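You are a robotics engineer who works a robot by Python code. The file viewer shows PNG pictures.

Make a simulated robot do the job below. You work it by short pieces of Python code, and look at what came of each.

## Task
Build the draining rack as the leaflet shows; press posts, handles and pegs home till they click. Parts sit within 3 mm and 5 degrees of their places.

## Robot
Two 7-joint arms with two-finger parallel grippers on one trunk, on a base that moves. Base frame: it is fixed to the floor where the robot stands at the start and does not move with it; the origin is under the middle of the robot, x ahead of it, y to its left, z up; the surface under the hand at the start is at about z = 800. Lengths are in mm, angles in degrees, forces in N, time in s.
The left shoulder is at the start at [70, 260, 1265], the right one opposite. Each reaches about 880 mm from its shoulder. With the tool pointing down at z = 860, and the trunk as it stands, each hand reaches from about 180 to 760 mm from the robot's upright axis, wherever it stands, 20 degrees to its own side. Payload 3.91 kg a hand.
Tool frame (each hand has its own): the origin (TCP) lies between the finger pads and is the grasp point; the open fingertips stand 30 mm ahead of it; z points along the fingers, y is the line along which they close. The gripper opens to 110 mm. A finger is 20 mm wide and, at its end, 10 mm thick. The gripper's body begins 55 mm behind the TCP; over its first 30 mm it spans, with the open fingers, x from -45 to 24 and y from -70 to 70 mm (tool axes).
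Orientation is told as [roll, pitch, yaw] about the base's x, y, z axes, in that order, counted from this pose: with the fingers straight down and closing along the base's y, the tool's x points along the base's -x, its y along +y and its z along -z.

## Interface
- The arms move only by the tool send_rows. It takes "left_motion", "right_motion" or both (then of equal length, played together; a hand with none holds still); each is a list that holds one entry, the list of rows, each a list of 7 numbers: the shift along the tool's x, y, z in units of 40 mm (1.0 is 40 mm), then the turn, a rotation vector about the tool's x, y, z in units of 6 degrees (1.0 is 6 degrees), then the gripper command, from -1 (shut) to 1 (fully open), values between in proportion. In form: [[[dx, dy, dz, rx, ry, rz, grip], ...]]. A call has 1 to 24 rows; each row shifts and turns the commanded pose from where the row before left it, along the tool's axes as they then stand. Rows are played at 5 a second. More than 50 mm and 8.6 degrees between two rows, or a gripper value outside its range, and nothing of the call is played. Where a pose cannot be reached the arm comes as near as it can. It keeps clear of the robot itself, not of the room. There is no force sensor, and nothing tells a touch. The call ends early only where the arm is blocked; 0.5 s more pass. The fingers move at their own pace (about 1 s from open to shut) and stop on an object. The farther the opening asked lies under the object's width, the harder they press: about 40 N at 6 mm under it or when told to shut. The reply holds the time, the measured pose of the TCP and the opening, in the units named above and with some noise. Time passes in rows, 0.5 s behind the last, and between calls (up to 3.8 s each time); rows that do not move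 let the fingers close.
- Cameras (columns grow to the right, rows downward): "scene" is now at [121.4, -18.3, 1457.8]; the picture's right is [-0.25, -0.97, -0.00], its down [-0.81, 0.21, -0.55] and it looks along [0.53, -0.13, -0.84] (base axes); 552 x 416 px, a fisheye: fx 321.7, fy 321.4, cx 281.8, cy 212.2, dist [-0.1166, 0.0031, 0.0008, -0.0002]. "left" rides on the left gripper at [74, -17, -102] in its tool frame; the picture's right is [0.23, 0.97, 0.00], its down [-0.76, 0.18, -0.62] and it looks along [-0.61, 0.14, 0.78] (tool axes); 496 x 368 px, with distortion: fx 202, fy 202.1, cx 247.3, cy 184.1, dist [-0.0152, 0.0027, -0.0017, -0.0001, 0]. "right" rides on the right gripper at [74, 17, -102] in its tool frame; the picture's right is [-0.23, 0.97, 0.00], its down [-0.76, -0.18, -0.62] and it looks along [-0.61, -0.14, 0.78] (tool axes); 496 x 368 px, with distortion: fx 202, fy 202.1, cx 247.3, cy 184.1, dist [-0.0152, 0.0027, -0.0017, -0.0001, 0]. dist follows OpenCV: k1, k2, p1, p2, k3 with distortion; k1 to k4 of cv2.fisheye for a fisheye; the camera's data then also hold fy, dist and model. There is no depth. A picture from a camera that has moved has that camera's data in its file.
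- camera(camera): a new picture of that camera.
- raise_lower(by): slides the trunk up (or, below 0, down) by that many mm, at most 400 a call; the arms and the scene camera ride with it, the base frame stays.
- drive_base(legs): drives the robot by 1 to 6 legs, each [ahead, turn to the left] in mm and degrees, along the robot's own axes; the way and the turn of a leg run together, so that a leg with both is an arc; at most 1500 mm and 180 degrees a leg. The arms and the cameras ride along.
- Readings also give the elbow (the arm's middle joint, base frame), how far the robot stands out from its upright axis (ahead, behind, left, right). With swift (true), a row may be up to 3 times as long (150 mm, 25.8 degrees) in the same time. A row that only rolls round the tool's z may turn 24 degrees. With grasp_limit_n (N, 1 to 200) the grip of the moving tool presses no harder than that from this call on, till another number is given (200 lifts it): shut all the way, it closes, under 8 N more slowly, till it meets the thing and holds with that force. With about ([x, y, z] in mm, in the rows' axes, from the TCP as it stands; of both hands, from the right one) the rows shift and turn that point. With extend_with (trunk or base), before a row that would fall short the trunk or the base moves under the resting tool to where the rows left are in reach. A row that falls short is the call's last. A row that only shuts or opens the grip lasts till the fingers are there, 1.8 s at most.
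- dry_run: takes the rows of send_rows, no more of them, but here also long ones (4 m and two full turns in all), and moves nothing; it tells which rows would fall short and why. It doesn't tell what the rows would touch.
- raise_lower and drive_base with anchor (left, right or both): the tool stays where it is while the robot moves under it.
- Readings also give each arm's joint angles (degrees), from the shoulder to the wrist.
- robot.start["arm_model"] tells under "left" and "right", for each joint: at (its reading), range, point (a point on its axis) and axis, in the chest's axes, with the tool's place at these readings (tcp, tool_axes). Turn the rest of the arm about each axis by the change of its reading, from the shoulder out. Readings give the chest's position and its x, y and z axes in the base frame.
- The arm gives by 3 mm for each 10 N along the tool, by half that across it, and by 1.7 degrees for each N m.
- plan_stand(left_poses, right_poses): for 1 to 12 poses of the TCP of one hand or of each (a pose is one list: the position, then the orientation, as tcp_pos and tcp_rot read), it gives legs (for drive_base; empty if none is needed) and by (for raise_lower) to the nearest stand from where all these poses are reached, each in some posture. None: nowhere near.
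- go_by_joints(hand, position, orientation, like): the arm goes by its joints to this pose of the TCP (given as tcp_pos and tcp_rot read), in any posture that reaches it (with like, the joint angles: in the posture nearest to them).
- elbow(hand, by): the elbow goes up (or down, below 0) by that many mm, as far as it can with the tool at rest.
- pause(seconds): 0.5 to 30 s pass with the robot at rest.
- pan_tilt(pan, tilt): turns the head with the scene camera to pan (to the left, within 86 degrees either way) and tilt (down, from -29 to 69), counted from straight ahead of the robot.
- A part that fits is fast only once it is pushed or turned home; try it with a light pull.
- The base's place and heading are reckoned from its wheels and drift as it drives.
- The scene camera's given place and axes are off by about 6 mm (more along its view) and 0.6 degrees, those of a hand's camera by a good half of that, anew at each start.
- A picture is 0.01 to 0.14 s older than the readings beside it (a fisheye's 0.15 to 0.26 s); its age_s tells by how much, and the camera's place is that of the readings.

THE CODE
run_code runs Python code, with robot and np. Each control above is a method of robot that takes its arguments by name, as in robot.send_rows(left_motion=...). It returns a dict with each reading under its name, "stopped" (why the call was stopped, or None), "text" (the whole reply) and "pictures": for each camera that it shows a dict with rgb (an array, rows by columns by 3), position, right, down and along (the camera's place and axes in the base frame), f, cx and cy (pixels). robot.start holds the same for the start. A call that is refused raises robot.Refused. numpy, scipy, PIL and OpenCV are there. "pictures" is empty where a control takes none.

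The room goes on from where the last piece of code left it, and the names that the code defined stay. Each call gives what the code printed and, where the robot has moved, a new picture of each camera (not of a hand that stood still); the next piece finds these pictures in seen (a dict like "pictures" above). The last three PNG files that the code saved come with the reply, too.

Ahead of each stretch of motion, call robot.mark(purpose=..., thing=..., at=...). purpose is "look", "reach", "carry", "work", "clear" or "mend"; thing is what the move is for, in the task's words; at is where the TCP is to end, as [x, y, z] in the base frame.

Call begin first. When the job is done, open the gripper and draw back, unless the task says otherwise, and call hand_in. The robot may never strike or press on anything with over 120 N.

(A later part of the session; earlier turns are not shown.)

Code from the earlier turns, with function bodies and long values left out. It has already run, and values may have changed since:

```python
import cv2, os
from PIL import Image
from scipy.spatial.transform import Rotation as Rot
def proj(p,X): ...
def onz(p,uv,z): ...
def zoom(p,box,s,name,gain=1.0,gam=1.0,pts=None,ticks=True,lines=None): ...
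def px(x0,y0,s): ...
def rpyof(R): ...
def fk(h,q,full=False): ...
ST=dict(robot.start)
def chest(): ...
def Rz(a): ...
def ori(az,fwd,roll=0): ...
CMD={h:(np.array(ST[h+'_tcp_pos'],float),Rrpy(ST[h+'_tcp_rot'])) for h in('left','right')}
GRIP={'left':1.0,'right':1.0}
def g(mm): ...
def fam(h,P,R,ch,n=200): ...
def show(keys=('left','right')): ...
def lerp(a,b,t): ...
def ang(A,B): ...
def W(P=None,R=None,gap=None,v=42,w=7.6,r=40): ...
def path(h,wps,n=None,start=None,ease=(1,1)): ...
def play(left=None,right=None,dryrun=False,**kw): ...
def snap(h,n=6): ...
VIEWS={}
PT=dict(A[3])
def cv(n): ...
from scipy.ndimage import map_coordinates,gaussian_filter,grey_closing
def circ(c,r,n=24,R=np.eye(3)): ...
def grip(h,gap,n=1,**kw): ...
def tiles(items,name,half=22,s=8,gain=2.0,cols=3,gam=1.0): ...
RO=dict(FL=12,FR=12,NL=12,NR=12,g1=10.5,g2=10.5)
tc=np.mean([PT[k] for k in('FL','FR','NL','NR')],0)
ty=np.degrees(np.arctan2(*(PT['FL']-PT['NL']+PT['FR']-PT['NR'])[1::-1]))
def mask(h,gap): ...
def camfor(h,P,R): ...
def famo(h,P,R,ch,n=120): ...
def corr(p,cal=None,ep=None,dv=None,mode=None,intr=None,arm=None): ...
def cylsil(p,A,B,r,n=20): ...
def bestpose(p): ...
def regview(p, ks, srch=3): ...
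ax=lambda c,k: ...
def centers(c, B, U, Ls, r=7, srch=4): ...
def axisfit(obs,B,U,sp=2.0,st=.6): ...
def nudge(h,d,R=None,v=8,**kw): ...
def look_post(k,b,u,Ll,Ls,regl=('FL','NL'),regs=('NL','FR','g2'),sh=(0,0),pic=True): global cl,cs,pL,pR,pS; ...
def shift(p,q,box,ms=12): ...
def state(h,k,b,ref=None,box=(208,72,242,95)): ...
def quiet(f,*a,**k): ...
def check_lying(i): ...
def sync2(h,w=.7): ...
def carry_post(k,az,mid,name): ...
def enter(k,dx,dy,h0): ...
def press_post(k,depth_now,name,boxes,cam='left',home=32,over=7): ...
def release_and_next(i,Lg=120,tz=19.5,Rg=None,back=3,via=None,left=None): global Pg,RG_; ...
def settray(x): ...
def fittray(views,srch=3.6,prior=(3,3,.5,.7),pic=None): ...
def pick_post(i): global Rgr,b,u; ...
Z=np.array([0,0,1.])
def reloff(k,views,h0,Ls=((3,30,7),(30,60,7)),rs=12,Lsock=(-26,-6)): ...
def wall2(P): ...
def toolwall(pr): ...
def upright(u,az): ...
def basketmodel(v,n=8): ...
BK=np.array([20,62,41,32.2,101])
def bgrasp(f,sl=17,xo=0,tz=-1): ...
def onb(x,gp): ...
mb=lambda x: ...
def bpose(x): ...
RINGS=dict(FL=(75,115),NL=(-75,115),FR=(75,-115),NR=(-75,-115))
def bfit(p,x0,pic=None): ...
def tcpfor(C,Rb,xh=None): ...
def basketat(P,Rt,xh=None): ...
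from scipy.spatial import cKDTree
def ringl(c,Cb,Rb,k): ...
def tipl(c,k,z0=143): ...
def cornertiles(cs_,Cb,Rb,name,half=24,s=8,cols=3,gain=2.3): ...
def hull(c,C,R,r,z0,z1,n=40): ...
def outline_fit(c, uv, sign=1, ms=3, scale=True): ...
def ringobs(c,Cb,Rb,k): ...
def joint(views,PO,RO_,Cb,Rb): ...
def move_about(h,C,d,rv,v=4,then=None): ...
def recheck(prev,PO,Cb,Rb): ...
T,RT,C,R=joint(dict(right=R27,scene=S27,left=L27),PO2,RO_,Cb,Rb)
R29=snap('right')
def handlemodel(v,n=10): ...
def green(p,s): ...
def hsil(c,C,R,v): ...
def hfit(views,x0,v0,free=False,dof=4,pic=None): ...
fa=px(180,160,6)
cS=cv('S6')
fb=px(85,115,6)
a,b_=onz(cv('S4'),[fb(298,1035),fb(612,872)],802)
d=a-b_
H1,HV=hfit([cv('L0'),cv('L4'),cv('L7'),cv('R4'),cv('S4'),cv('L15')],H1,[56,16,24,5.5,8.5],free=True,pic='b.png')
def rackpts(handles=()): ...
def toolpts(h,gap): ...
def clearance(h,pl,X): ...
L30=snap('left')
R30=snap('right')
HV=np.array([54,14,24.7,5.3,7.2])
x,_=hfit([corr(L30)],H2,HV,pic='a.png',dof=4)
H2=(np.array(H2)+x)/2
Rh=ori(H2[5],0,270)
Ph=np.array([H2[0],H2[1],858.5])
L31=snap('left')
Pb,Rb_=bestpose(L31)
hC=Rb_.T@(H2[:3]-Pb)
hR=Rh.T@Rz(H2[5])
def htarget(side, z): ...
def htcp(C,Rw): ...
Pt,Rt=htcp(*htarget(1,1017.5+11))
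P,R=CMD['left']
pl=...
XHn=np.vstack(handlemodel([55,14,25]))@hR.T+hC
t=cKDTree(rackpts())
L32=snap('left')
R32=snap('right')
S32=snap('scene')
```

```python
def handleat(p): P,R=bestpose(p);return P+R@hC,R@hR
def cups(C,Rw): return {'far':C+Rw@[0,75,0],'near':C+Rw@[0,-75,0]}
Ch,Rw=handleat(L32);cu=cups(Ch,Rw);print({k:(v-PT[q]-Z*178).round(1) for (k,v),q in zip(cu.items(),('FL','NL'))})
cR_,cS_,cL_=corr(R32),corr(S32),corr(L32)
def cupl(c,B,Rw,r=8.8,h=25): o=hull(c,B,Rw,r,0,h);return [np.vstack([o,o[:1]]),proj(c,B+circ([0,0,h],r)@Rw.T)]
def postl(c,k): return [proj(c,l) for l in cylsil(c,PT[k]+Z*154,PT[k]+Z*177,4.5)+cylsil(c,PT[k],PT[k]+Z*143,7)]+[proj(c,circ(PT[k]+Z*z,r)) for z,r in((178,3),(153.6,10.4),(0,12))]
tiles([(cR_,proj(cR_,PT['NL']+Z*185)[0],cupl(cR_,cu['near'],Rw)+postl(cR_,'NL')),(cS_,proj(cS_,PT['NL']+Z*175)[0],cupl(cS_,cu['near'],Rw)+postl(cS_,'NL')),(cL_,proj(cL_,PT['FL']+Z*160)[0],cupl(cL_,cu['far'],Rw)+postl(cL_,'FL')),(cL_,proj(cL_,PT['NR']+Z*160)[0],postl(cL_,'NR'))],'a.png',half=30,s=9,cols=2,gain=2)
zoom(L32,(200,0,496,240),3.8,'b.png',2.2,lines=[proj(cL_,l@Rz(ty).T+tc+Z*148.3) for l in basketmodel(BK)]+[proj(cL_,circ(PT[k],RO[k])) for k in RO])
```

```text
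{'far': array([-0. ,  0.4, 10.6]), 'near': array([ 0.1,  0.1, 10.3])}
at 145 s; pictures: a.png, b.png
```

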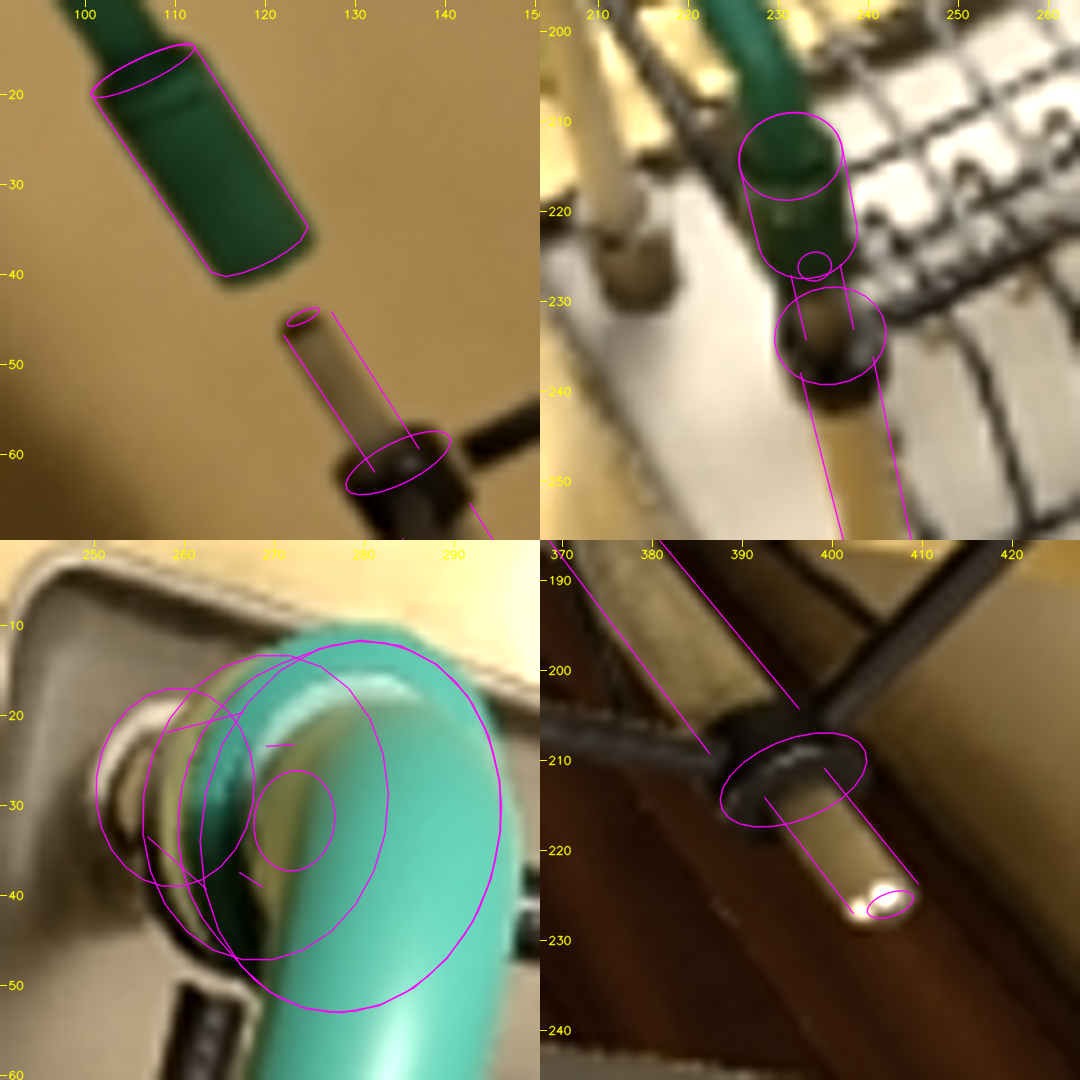

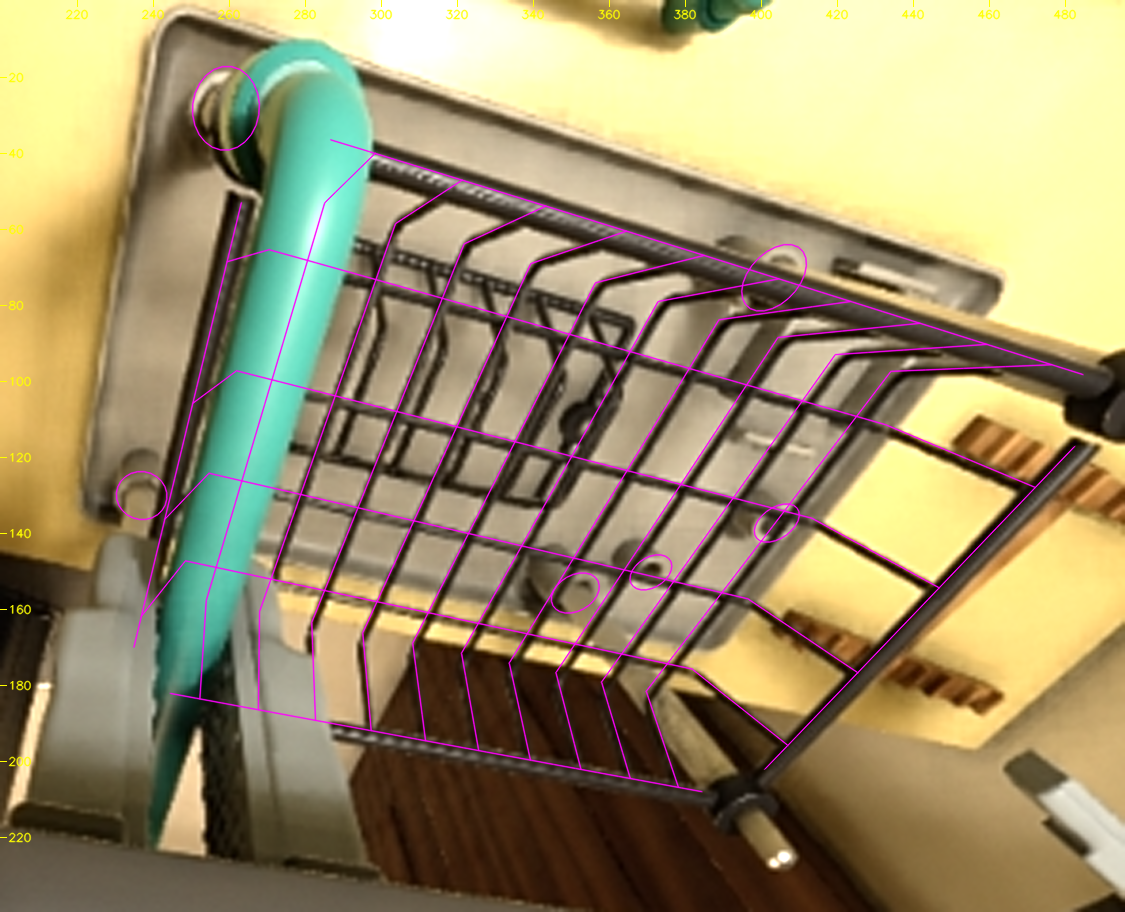

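```python
def hstate(h,hC,ref=None,box=None):
    p=snap(h,2);P,R=bestpose(p);Pf,Q=fk(h,ST[h+'_joint angles']);cp,cR=chest();z0=tc[2]+178
    s=f"on tips {z0-(P+R@hC)[2]:.1f} cmd {z0-(CMD[h][0]+CMD[h][1]@hC)[2]:.1f} give tcp {ST[h+'_tcp_pos'][2]-CMD[h][0][2]:.1f} best {P[2]-CMD[h][0][2]:.1f} fk {(cp+cR@Pf)[2]-CMD[h][0][2]:.1f} rot {np.degrees(Rot.from_matrix(R@CMD[h][1].T).as_rotvec()).round(2)} gap {ST[h+'_finger_gap']}"
    if ref is not None: s+=f" slip px {shift(ref,p,box)}"
    print(s);return p,P[2]-CMD[h][0][2]
HB=(262,8,298,45);hstate('left',hC,L32,HB)
P,R=CMD['left'];quiet(play,left=path('left',[W(P+[-.9,-.1,-5],v=4,r=1),W(P+[-.9,-.1,-16],v=4)]))
L33,gv=hstate('left',hC,L32,HB);R33=snap('right');zoom(R33,(90,0,260,90),6.5,'b.png',1.9)
```

```text
on tips -10.5 cmd -10.9 give tcp -0.7 best -0.5 fk -1.2 rot [ 0.2  -0.08  0.14] gap 10.9 slip px (array([-0.04,  0.01]), 1.0)
on tips 4.5 cmd 5.1 give tcp -0.2 best 0.6 fk 0.1 rot [ 0.21 -0.13  0.11] gap 10.9 slip px (array([ 0.31, -1.13]), 0.94)
at 147 s; pictures: scene, left, b.png
```

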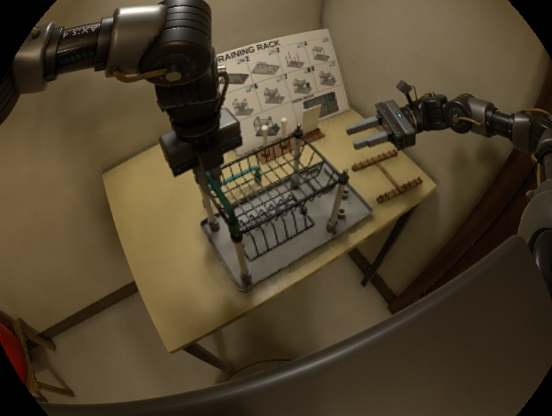

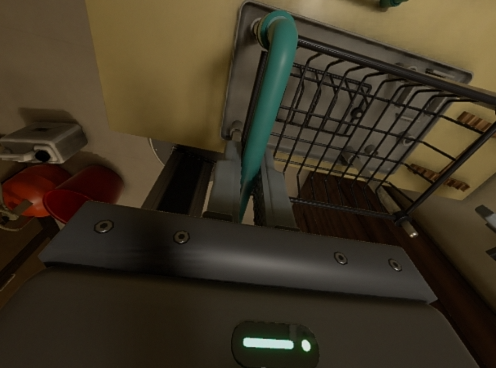

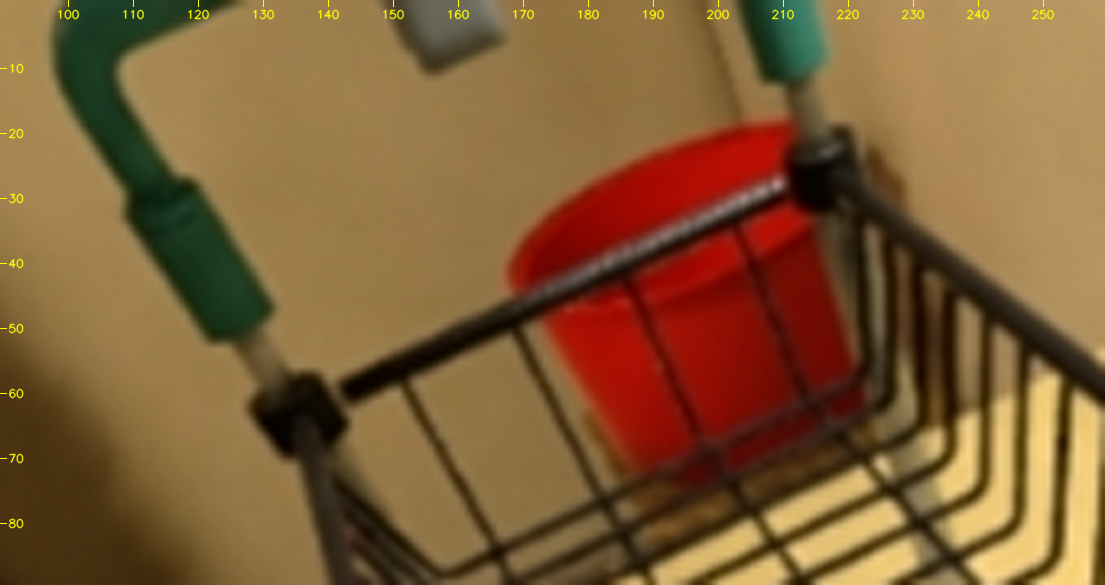

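```python
robot.mark(purpose='work',thing='near handle: press home',at=(CMD['left'][0]-[0,0,19]).round().tolist())
ims=[]
for d in(20,6,5):
    quiet(nudge,'left',[0,0,-d],v=6);p,gv=hstate('left',hC,L33,HB);q=snap('right');ims.append(zoom(q,(100,0,240,80),7,None,1.9))
    if gv>13: break
Image.fromarray(np.vstack(ims[-2:])).save('a.png');Image.fromarray(ims[0]).save('b.png');Rp=q
```

```text
on tips 19.7 cmd 25.1 give tcp 5.1 best 5.3 fk 5.2 rot [-0.11 -0.16  0.14] gap 10.9 slip px (array([ 0.25, -0.82]), 0.95)
on tips 19.7 cmd 31.1 give tcp 11.0 best 11.4 fk 11.2 rot [-0.15 -0.3   0.18] gap 10.9 slip px (array([ 0.09, -0.37]), 0.96)
on tips 21.5 cmd 36.1 give tcp 14.8 best 14.6 fk 14.1 rot [-0.01 -0.46  0.24] gap 10.8 slip px (array([0.68, 0.38]), 0.98)
at 150 s; pictures: scene, left, a.png, b.png
```

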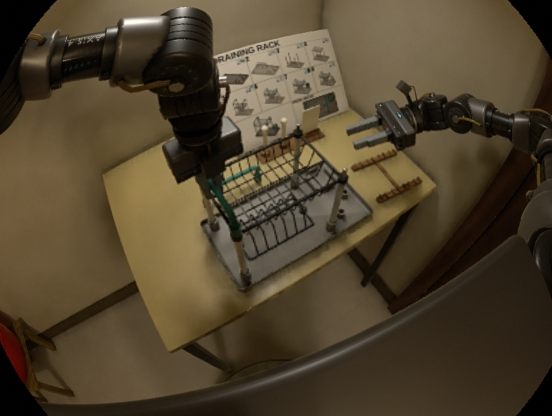

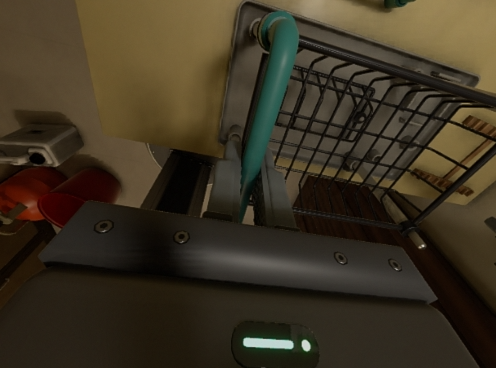

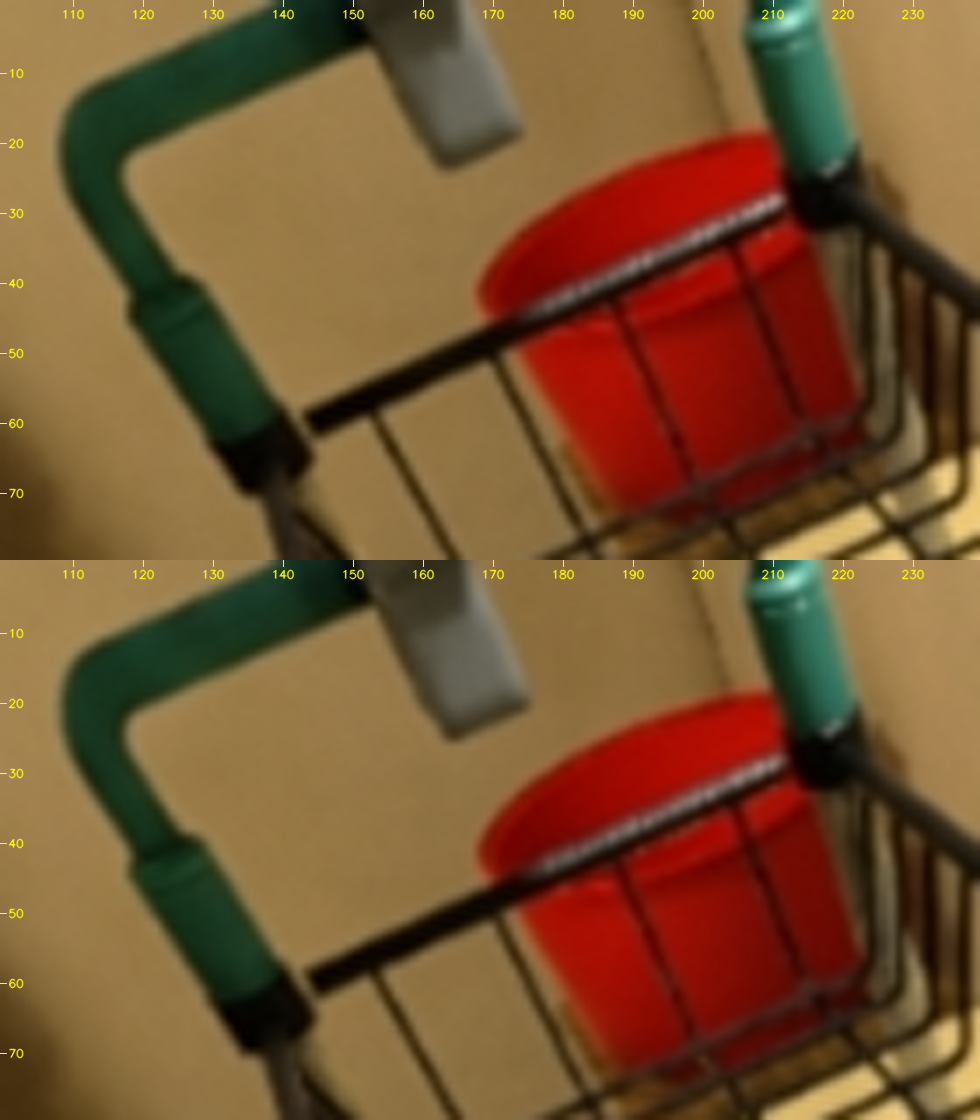

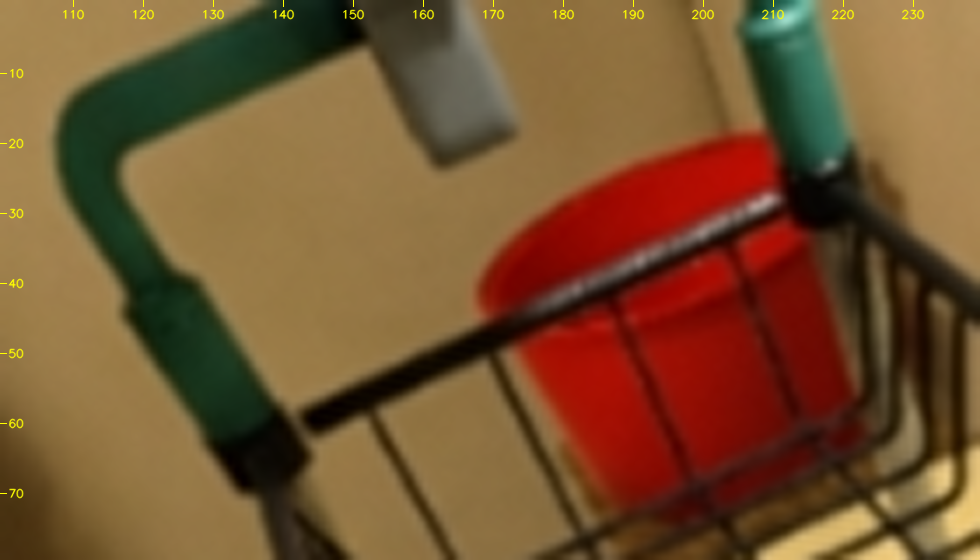

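```python
robot.mark(purpose='work',thing='near handle: light pull to check',at=(CMD['left'][0]+[0,0,18]).round().tolist())
quiet(nudge,'left',[0,0,14.6+4.5],v=7);p,gv=hstate('left',hC,L33,HB);q=snap('right')
for n,bx in dict(nearbend=(106,8,128,36),nearcup=(116,36,134,52),nearring=(134,62,156,74),farcup=(203,1,220,14),farring=(211,25,228,36),still=(355,85,400,150)).items(): print(n,shift(Rp,q,bx,6))
Image.fromarray(np.vstack([zoom(a,(100,0,240,80),7,None,2.2) for a in(Rp,q)])).save('a.png')
```

```text
on tips 17.8 cmd 17.0 give tcp -1.2 best -0.9 fk -0.3 rot [ 0.57 -0.01  0.19] gap 10.3 slip px (array([ 1.01, -0.11]), 0.97)
nearbend (array([-3.83, -3.45]), 0.98)
nearcup (array([-2.92, -2.4 ]), 0.98)
nearring (array([-3.09, -2.67]), 0.99)
farcup (array([-1.13,  1.23]), 0.81)
farring (array([-2.26, -2.34]), 0.91)
still (array([-1.16, -0.42]), 0.99)
at 151 s; pictures: scene, left, a.png
```

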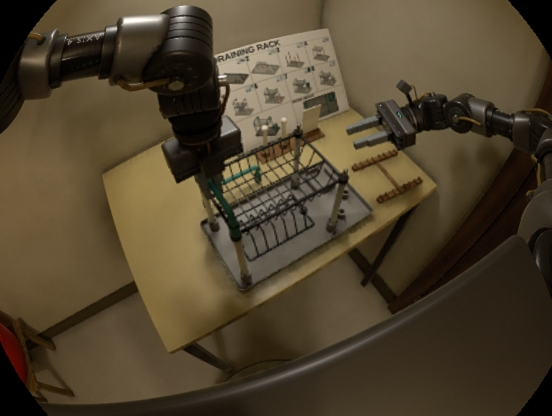

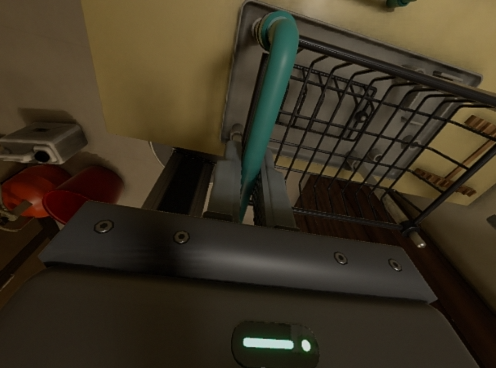

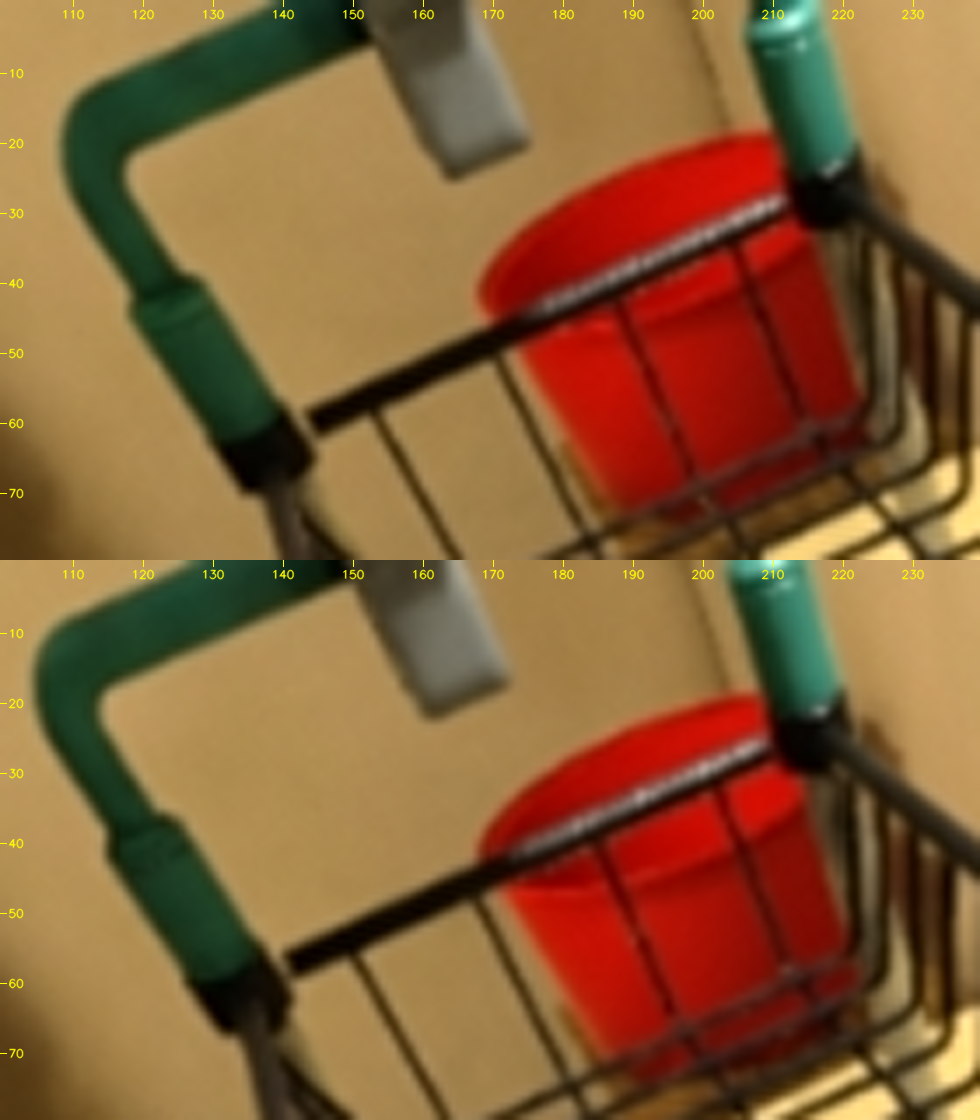

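```python
import inspect
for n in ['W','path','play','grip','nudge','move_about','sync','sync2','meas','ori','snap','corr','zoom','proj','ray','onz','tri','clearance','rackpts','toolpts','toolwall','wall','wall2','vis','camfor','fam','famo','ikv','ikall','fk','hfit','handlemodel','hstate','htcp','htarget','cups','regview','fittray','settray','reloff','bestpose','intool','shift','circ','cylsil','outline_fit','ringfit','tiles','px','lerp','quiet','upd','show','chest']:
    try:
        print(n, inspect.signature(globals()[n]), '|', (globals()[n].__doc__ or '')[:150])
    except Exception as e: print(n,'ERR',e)
show()
print(CMD, GRIP)
print(ST.keys())
```

```text
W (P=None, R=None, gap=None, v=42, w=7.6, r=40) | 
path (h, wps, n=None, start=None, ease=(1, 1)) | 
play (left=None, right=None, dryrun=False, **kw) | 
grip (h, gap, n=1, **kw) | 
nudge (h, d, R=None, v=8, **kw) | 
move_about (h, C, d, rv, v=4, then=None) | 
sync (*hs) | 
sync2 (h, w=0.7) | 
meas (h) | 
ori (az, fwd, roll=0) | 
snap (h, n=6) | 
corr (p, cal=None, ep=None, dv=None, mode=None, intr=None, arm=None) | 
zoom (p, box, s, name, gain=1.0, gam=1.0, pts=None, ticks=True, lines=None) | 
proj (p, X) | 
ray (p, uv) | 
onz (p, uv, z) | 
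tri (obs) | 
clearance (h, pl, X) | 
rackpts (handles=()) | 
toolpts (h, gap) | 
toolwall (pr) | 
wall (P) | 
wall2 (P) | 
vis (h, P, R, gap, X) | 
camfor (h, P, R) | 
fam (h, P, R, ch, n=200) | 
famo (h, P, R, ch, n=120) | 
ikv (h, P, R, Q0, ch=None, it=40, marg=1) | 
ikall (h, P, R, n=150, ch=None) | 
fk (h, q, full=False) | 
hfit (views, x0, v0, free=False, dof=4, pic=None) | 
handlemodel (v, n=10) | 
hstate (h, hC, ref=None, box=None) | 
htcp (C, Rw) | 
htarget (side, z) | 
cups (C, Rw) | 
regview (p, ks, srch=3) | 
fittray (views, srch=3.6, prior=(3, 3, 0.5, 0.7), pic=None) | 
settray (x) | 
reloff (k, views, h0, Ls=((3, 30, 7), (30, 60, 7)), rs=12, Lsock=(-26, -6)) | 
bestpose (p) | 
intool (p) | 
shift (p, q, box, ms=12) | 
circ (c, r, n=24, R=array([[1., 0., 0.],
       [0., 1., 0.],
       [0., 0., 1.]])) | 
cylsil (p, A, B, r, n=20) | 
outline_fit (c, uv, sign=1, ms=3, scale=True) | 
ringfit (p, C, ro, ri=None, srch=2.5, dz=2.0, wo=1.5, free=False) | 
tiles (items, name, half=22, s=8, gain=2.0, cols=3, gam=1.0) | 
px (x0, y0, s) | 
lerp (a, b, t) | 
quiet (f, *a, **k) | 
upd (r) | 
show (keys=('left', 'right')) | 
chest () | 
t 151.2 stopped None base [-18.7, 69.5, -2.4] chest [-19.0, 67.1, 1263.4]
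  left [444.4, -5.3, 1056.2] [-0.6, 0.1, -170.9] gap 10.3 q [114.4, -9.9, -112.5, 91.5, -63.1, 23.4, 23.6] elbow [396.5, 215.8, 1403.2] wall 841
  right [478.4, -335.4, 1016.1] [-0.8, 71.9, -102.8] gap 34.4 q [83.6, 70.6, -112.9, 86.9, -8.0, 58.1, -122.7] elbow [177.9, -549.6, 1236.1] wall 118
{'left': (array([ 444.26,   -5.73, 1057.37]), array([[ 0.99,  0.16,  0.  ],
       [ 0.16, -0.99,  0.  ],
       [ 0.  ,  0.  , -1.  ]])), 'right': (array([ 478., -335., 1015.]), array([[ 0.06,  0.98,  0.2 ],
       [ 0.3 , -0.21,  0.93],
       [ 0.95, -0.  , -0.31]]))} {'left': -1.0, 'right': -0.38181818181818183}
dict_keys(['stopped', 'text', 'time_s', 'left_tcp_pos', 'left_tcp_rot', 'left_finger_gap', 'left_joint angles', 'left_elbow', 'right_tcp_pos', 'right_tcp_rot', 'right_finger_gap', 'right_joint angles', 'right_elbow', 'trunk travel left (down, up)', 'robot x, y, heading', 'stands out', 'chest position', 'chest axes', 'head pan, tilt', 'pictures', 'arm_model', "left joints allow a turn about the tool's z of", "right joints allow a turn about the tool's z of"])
at 151 s; pictures: none, as the robot has not moved
```

```python
import dis
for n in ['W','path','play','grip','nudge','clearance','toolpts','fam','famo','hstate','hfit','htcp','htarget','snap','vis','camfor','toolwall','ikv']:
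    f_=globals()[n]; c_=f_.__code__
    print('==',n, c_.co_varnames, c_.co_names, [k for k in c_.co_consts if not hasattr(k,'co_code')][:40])
pl_=path('left',[W(CMD['left'][0]+[0,0,60],None,34)])
print(type(pl_),len(pl_),pl_[0],pl_[-1])
print(type(clearance('left',pl_,rackpts())), clearance('left',pl_,rackpts()))
print(H1, hC, hR, HV)
```

```text
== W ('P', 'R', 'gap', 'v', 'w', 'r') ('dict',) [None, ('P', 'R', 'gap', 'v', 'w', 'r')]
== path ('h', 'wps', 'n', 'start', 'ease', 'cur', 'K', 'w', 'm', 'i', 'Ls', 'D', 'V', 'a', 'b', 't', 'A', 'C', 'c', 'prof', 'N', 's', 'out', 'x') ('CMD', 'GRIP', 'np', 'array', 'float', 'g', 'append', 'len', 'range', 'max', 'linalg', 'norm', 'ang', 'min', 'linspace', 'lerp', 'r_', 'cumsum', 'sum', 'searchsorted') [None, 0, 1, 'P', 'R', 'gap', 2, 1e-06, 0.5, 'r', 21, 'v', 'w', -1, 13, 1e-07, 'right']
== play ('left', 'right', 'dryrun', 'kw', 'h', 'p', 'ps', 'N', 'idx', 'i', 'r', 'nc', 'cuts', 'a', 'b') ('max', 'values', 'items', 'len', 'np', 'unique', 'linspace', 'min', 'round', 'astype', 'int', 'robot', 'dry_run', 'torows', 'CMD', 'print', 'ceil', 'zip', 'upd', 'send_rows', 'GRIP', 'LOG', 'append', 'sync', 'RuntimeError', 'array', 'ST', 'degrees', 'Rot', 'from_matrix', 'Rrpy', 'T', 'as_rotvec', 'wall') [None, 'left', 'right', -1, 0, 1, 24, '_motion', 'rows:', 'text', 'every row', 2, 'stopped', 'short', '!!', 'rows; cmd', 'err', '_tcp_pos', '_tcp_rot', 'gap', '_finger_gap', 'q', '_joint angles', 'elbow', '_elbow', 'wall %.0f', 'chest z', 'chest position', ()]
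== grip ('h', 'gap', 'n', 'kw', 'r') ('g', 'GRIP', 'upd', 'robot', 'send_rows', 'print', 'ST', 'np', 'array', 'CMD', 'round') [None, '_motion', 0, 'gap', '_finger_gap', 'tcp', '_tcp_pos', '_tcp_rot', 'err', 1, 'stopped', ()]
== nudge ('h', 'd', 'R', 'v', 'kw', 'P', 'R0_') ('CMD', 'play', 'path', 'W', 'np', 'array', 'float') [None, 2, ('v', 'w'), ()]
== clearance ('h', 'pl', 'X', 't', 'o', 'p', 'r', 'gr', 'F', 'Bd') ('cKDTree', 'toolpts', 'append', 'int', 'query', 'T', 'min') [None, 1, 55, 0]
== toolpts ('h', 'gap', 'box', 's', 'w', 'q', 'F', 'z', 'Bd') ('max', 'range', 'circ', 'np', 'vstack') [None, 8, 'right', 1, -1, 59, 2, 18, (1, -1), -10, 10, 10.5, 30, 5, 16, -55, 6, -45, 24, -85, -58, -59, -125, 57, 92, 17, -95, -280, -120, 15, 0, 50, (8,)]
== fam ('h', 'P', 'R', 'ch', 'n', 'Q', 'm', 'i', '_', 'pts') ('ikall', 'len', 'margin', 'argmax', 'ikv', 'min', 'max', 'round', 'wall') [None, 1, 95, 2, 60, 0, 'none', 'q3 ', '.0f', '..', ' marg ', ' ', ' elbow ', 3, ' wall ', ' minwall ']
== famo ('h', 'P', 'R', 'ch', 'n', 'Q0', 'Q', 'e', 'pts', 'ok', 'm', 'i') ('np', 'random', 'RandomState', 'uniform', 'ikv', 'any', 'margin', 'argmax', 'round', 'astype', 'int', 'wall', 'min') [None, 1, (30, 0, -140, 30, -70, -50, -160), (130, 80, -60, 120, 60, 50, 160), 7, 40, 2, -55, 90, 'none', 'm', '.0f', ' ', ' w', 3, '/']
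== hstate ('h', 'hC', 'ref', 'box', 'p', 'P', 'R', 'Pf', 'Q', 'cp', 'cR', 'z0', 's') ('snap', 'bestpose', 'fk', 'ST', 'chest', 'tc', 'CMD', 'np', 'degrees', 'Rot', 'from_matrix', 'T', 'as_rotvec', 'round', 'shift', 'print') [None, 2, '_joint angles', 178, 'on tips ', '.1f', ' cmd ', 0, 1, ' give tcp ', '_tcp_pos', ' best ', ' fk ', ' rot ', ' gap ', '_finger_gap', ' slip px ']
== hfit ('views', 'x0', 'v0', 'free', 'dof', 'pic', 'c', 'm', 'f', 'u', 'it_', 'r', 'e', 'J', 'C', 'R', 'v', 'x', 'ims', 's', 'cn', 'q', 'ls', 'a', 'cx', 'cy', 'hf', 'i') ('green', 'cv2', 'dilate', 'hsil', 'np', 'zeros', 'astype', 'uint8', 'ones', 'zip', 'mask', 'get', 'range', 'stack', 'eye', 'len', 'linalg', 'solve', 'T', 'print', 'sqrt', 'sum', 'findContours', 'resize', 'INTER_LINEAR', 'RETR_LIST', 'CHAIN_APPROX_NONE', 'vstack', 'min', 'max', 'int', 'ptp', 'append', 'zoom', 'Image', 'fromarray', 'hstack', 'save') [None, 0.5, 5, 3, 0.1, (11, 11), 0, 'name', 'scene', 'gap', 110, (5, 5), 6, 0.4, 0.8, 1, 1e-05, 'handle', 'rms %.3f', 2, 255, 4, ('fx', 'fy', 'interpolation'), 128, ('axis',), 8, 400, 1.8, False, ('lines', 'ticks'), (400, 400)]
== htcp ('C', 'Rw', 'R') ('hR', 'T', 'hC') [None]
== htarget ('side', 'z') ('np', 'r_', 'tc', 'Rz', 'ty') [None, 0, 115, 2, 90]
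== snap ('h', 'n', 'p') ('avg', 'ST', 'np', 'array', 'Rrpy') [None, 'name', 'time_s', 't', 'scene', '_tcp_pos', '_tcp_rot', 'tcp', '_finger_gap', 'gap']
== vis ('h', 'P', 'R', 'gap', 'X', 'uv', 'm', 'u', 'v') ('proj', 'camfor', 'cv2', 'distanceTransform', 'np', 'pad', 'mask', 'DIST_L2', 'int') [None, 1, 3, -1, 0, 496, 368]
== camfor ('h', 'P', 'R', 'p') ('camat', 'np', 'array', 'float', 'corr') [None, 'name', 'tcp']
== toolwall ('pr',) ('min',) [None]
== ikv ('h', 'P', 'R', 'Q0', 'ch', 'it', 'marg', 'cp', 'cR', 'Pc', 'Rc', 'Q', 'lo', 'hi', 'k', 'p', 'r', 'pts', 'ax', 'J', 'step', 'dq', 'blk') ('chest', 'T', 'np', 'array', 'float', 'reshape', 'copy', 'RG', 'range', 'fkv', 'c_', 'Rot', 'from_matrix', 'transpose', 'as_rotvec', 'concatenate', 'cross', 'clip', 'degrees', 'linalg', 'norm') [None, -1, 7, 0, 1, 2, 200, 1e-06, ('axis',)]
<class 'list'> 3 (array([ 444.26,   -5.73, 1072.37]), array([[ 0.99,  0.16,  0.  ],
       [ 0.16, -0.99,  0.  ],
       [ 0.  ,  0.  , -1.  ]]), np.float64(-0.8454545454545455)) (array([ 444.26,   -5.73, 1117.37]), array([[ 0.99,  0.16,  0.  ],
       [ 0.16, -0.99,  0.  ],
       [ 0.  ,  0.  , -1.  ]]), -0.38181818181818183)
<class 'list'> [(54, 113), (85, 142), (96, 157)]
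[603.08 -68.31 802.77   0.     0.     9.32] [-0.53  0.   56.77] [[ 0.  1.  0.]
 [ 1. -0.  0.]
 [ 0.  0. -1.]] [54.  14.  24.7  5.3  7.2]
at 151 s; pictures: none, as the robot has not moved
```

```python
from PIL import Image
S_=snap('scene',3); L_=snap('left',3); R_=snap('right',3)
zoom(S_,(0,0,552,416),2,'s.png',gain=1.3)
zoom(L_,(0,0,496,368),2,'l.png',gain=1.3)
zoom(R_,(0,0,496,368),2,'r.png',gain=1.3)
print(PT)
```

```text
{'FL': array([518.73,   5.95, 839.58]), 'FR': array([ 554.49, -221.25,  839.58]), 'NR': array([ 406.31, -244.58,  839.58]), 'NL': array([370.55, -17.37, 839.58]), 'g1': array([ 427.66, -283.73,  826.48]), 'g2': array([ 474.36, -323.15,  826.48]), 'rR': array([632.34,  56.15, 806.34]), 'rL': array([582.12, 225.07, 806.55]), 'bNR': array([718.27,  14.15, 845.57]), 'bNL': array([688.61, 242.16, 845.49]), 'bFR': array([867.36,  33.5 , 845.89]), 'bFL': array([837.66, 261.53, 845.57]), 'cupa': array([783.76,  -5.98, 803.08]), 'cupb': array([770.73, -72.49, 803.01]), 'pegA': array([ 690.17, -194.98,  908.93]), 'pegB': array([ 701.02, -253.83,  908.79]), 'st1': array([ 711.4 , -166.51,  803.23]), 'st2': array([ 663.04, -174.74,  803.02]), 'st3': array([ 698.25, -390.98,  803.4 ]), 'leafBL': array([ 718.31, -122.47,  803.25]), 'dvL': array([ 706.8 , -312.49,  915.85]), 'dvR': array([ 715.81, -372.22,  916.  ]), 'tabNR': array([ 402.97, -616.29,  802.8 ]), 'p1f': array([ 607.29, -411.15,  819.27]), 'p2f': array([ 609.22, -454.73,  819.32]), 'p3f': array([ 611.59, -498.63,  819.31]), 'p4f': array([ 613.78, -543.04,  819.33]), 'pinR': array([ 475.1 , -205.46,  818.19]), 'pinL': array([448.57, -32.1 , 818.37])}
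at 151 s; pictures: s.png, l.png, r.png
```

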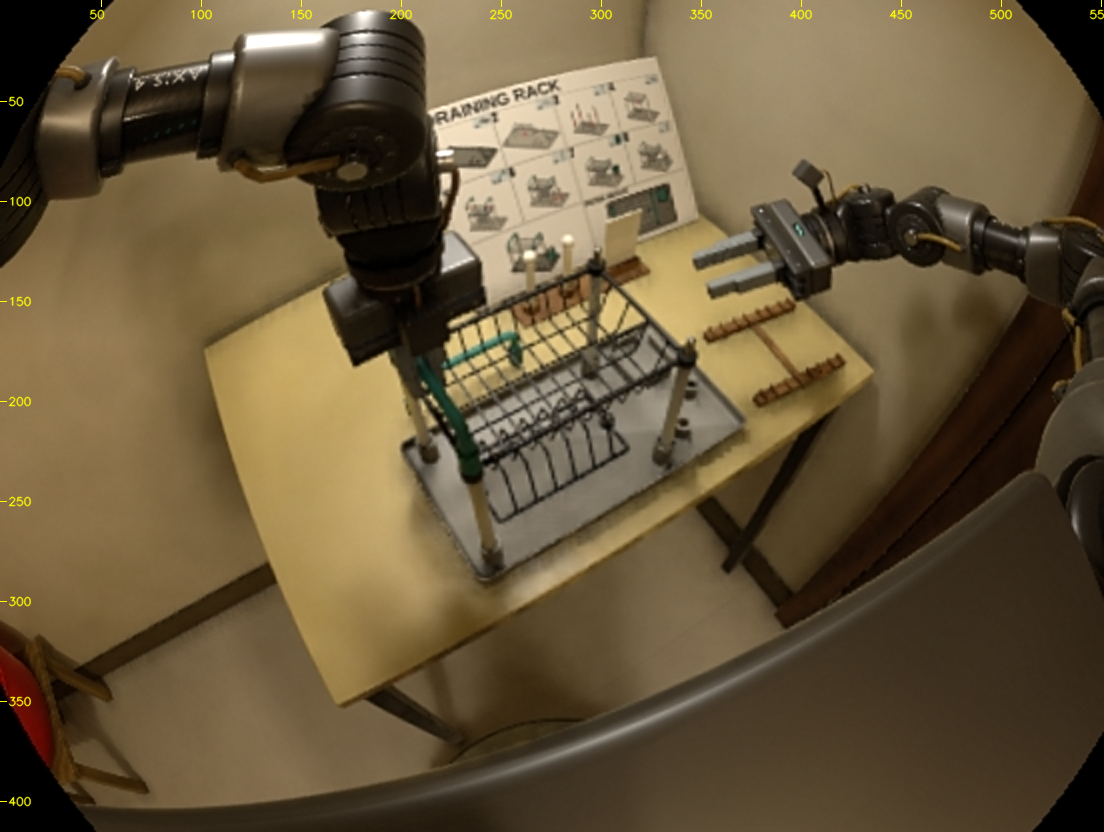

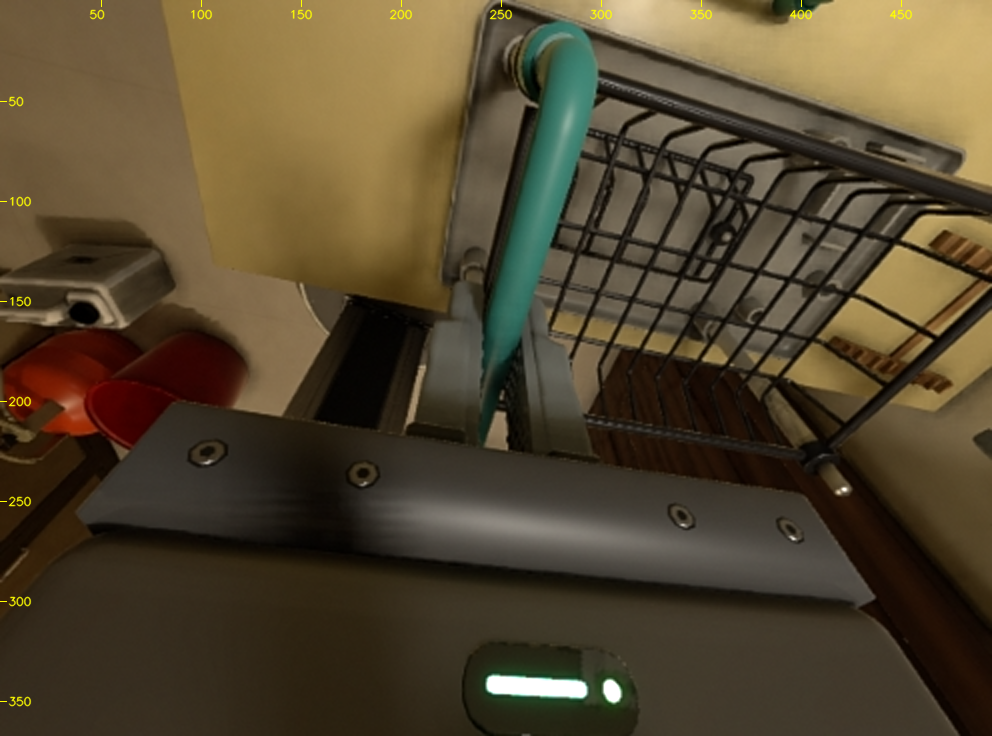

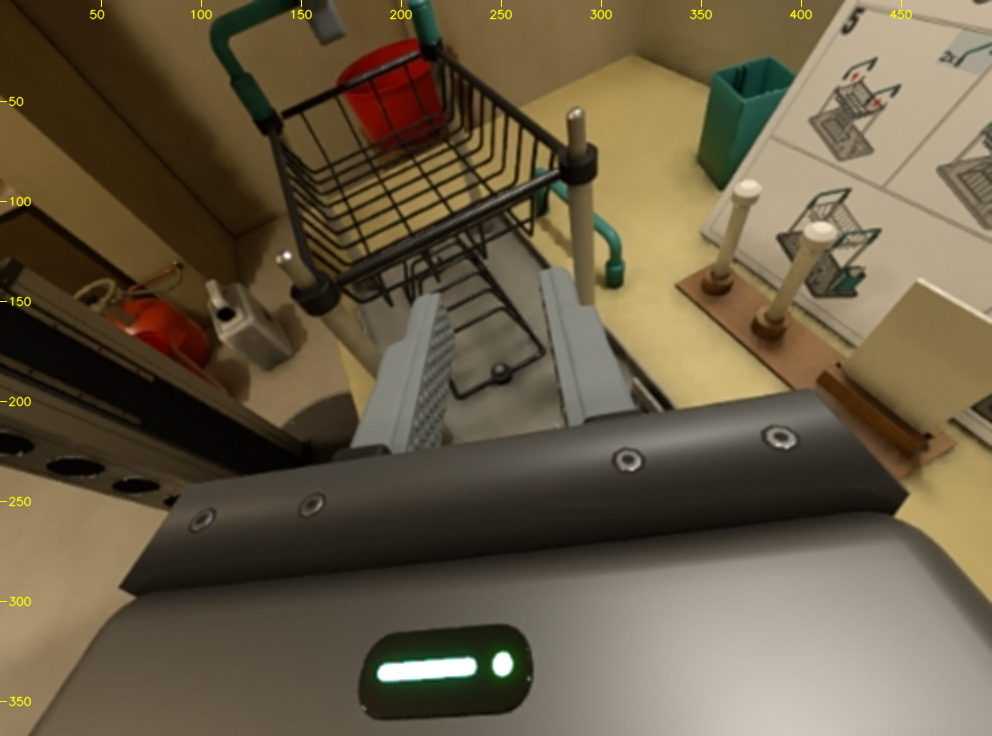

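```python
ch=chest()
XR=rackpts(handles=(1,))
print('H1 in tray frame', Rz(-ty)@(H1[:3]-tc))
def Rax(ax,deg): return Rot.from_rotvec(np.radians(deg)*np.array(ax,float)/np.linalg.norm(ax)).as_matrix()
bar=Rz(H1[5])@[0,1,0]
for tl in (0,4,8):
    R=Rax(bar,tl)@ori(H1[5],0,270)
    P=np.array([H1[0],H1[1],858.5])
    print(tl, rpyof(R), 'z axis',R[:,2].round(2), 'cam side',R[:,0].round(2))
    pl=[(P-R[:,2]*d,R,g(34)) for d in (0,30,60,90,120,150,180)]
    print(clearance('right',pl,XR))
    for d in (0,180,230):
        print('   ',d,famo('right',P+[0,0,d],R,ch), '|', fam('right',P+[0,0,d],R,ch))
    R2=Rz(-90)@R
    print('  place',rpyof(R2),R2[:,2].round(2), famo('right',np.array([480,-233,1070.]),R2,ch),'|',fam('right',np.array([480,-233,1070.]),R2,ch))
# overlay gripper model
F_,B_=toolpts('right',34)
Pm,Rm=bestpose(R_)
c=corr(S_)
uv=proj(c,B_@Rm.T+Pm)
zoom(S_,(330,60,490,170),7,'s.png',gain=1.6,pts=uv[::7])
print(B_.min(0),B_.max(0),len(B_))
```

```text
H1 in tray frame [146.78  28.52 -36.81]
0 [  0.     0.   -80.68] z axis [ 0.  0. -1.] cam side [-0.16  0.99  0.  ]
[(61, 13), (50, 12), (41, 13), (38, 20), (38, 47), (40, 67), (48, 81)]
    0 m23 [  87    0 -124   52  -60   17 -134] w441/438 | q3 -146..8 marg 20 [  85.    1. -118.   50.  -64.   13. -138.] elbow [ 417. -188. 1214.] wall 439 minwall 438
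    180 m20 [ 109    3 -127   68  -63   31 -125] w427/414 | q3 -146..-105 marg 20 [ 109.    3. -126.   68.  -64.   30. -126.] elbow [ 406. -203. 1368.] wall 426 minwall 414
    230 m19 [ 114    2 -128   68  -65   36 -126] w433/421 | q3 -146..-109 marg 16 [ 113.    2. -125.   67.  -68.   34. -128.] elbow [ 396. -200. 1397.] wall 430 minwall 421
  place [   0.      0.   -170.68] [ 0.  0. -1.] m20 [ 121   34 -127  109  -64   19  -31] w248/224 | q3 -144..-105 marg 19 [ 122.   34. -128.  109.  -64.   19.  -31.] elbow [ 323. -395. 1420.] wall 249 minwall 224
4 [ -4.     0.   -80.68] z axis [-0.07 -0.01 -1.  ] cam side [-0.16  0.99 -0.  ]
[(63, 21), (55, 21), (48, 21), (47, 29), (47, 55), (50, 73), (59, 88)]
    0 m19 [  85   -4 -125   42  -65   24 -140] w467/467 | q3 -146..56 marg 17 [  84.   -4. -123.   41.  -67.   22. -142.] elbow [ 415. -159. 1209.] wall 468 minwall 463
    180 m18 [ 108    0 -129   61  -66   37 -130] w446/439 | q3 -146..-112 marg 18 [ 108.   -0. -129.   61.  -66.   37. -130.] elbow [ 407. -183. 1362.] wall 445 minwall 439
    230 m16 [ 114   -1 -131   61  -67   43 -131] w453/448 | q3 -146..-117 marg 15 [ 113.   -1. -130.   61.  -69.   42. -131.] elbow [ 397. -178. 1394.] wall 452 minwall 448
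  place [  -4.      0.   -170.68] [-0.01  0.07 -1.  ] m20 [ 121   36 -127  108  -62   20  -33] w236/213 | q3 -144..-101 marg 21 [ 121.   36. -126.  108.  -63.   20.  -33.] elbow [ 317. -410. 1411.] wall 235 minwall 213
8 [ -8.     0.   -80.68] z axis [-0.14 -0.02 -0.99] cam side [-0.16  0.99 -0.  ]
[(66, 29), (60, 30), (56, 30), (56, 40), (56, 64), (60, 81), (69, 97)]
    0 m13 [  83  -10 -134   29  -67   37 -145] w508/491 | q3 -146..18 marg 15 [ 58.  -8.   3.  27. -68. -99. 153.] elbow [ 376. -156. 1090.] wall 477 minwall 468
    180 m14 [ 107   -4 -133   53  -70   45 -135] w469/469 | q3 -146..-121 marg 14 [ 107.   -4. -133.   54.  -69.   45. -135.] elbow [ 408. -159. 1352.] wall 469 minwall 469
    230 m12 [ 112   -5 -135   53  -72   51 -138] w478/478 | q3 -146..-127 marg 11 [ 112.   -5. -134.   52.  -73.   50. -138.] elbow [ 399. -151. 1381.] wall 478 minwall 478
  place [  -8.      0.   -170.68] [-0.02  0.14 -0.99] m21 [ 119   39 -124  107  -63   22  -35] w222/203 | q3 -142..-98 marg 22 [ 120.   39. -125.  107.  -62.   22.  -35.] elbow [ 311. -423. 1402.] wall 223 minwall 203
[ -58.  -59. -280.] [ 92.  59. -55.] 1995
at 151 s; pictures: s.png
```

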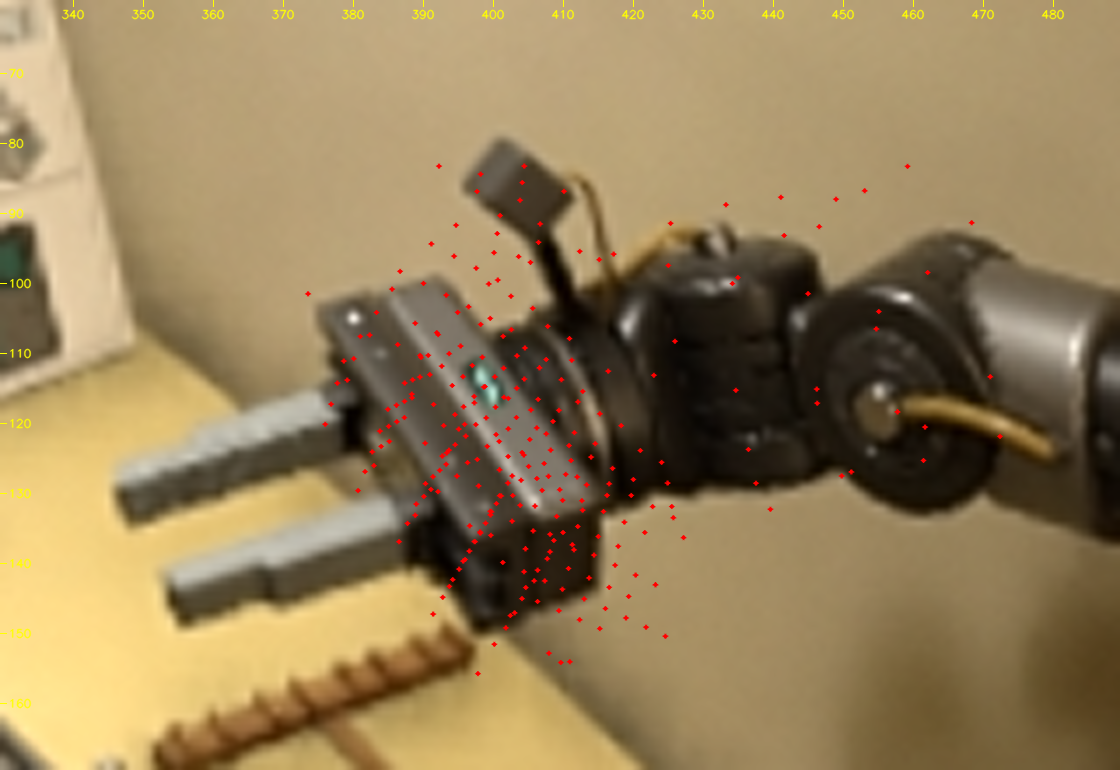

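```python
tips=np.array([PT['FR']+[0,0,178],PT['NR']+[0,0,178],PT['FR']+[0,0,215],PT['NR']+[0,0,215],PT['NR']+[0,0,150]])
for P,az,fw in [((430,100,1060),-81,80),((400,90,1060),-60,80),((380,80,1050),-50,80),((350,60,1040),-45,80),((330,20,1030),-40,80),((320,-20,1010),-35,80),((360,80,1080),-50,70)]:
    R=ori(az,fw,180);P=np.array(P,float)
    c=camfor('left',P,R)
    print(P,az,fw,'cam',np.round(c['position']),'dist',np.linalg.norm(tips[:2]-c['position'],axis=1).round(),'uv',proj(c,tips[:3]).round().tolist(),'ang',round(ang(R,CMD['left'][1])),clearance('left',[(P,R,g(34))],XR))
    print('     ',fam('left',P,R,ch))
```

```text
[ 430.  100. 1060.] -81 80 cam [ 434.  188. 1151.] dist [447. 453.] uv [[209.0, 54.0], [286.0, 75.0], [211.0, 30.0]] ang 114 [(77, 162)]
      q3 -145..-3 marg 21 [  27.   28.  -23.  123.  -58.   -3. -122.] elbow [244. 487. 974.] wall 1132 minwall 1046
[ 400.   90. 1060.] -60 80 cam [ 372.  173. 1151.] dist [455. 440.] uv [[259.0, 65.0], [331.0, 95.0], [264.0, 44.0]] ang 102 [(64, 137)]
      q3 -144..2 marg 5 [  39.   43.  -70.  139.   -3.  -35. -127.] elbow [ 264.  556. 1041.] wall 1198 minwall 994
[ 380.   80. 1050.] -50 80 cam [ 338.  157. 1141.] dist [453. 426.] uv [[280.0, 66.0], [352.0, 101.0], [287.0, 44.0]] ang 96 [(54, 125)]
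      q3 -86..-28 marg 1 [  17.   31.  -55.  143.    1.  -49. -149.] elbow [183. 492. 946.] wall 1147 minwall 1086
[ 350.   60. 1040.] -45 80 cam [ 302.  133. 1131.] dist [450. 408.] uv [[278.0, 59.0], [350.0, 96.0], [286.0, 36.0]] ang 94 [(40, 123)]
      none
[ 330.   20. 1030.] -40 80 cam [ 275.   89. 1121.] dist [430. 373.] uv [[274.0, 54.0], [347.0, 94.0], [281.0, 29.0]] ang 92 [(27, 108)]
      q3 -112..-22 marg 4 [-21.  -7. -41. 140.   5. -48. 158.] elbow [-51. 265. 906.] wall 958 minwall 879
[ 320.  -20. 1010.] -35 80 cam [ 260.   44. 1101.] dist [405. 334.] uv [[272.0, 43.0], [349.0, 86.0], [280.0, 15.0]] ang 89 [(9, 90)]
      q3 -95..-38 marg 12 [  7.   1. -87. 132.  72. -36. 143.] elbow [108. 298. 888.] wall 967 minwall 878
[ 360.   80. 1080.] -50 70 cam [ 329.  144. 1184.] dist [461. 430.] uv [[277.0, 41.0], [347.0, 83.0], [284.0, 18.0]] ang 89 [(64, 145)]
      none
at 151 s; pictures: none, as the robot has not moved
```

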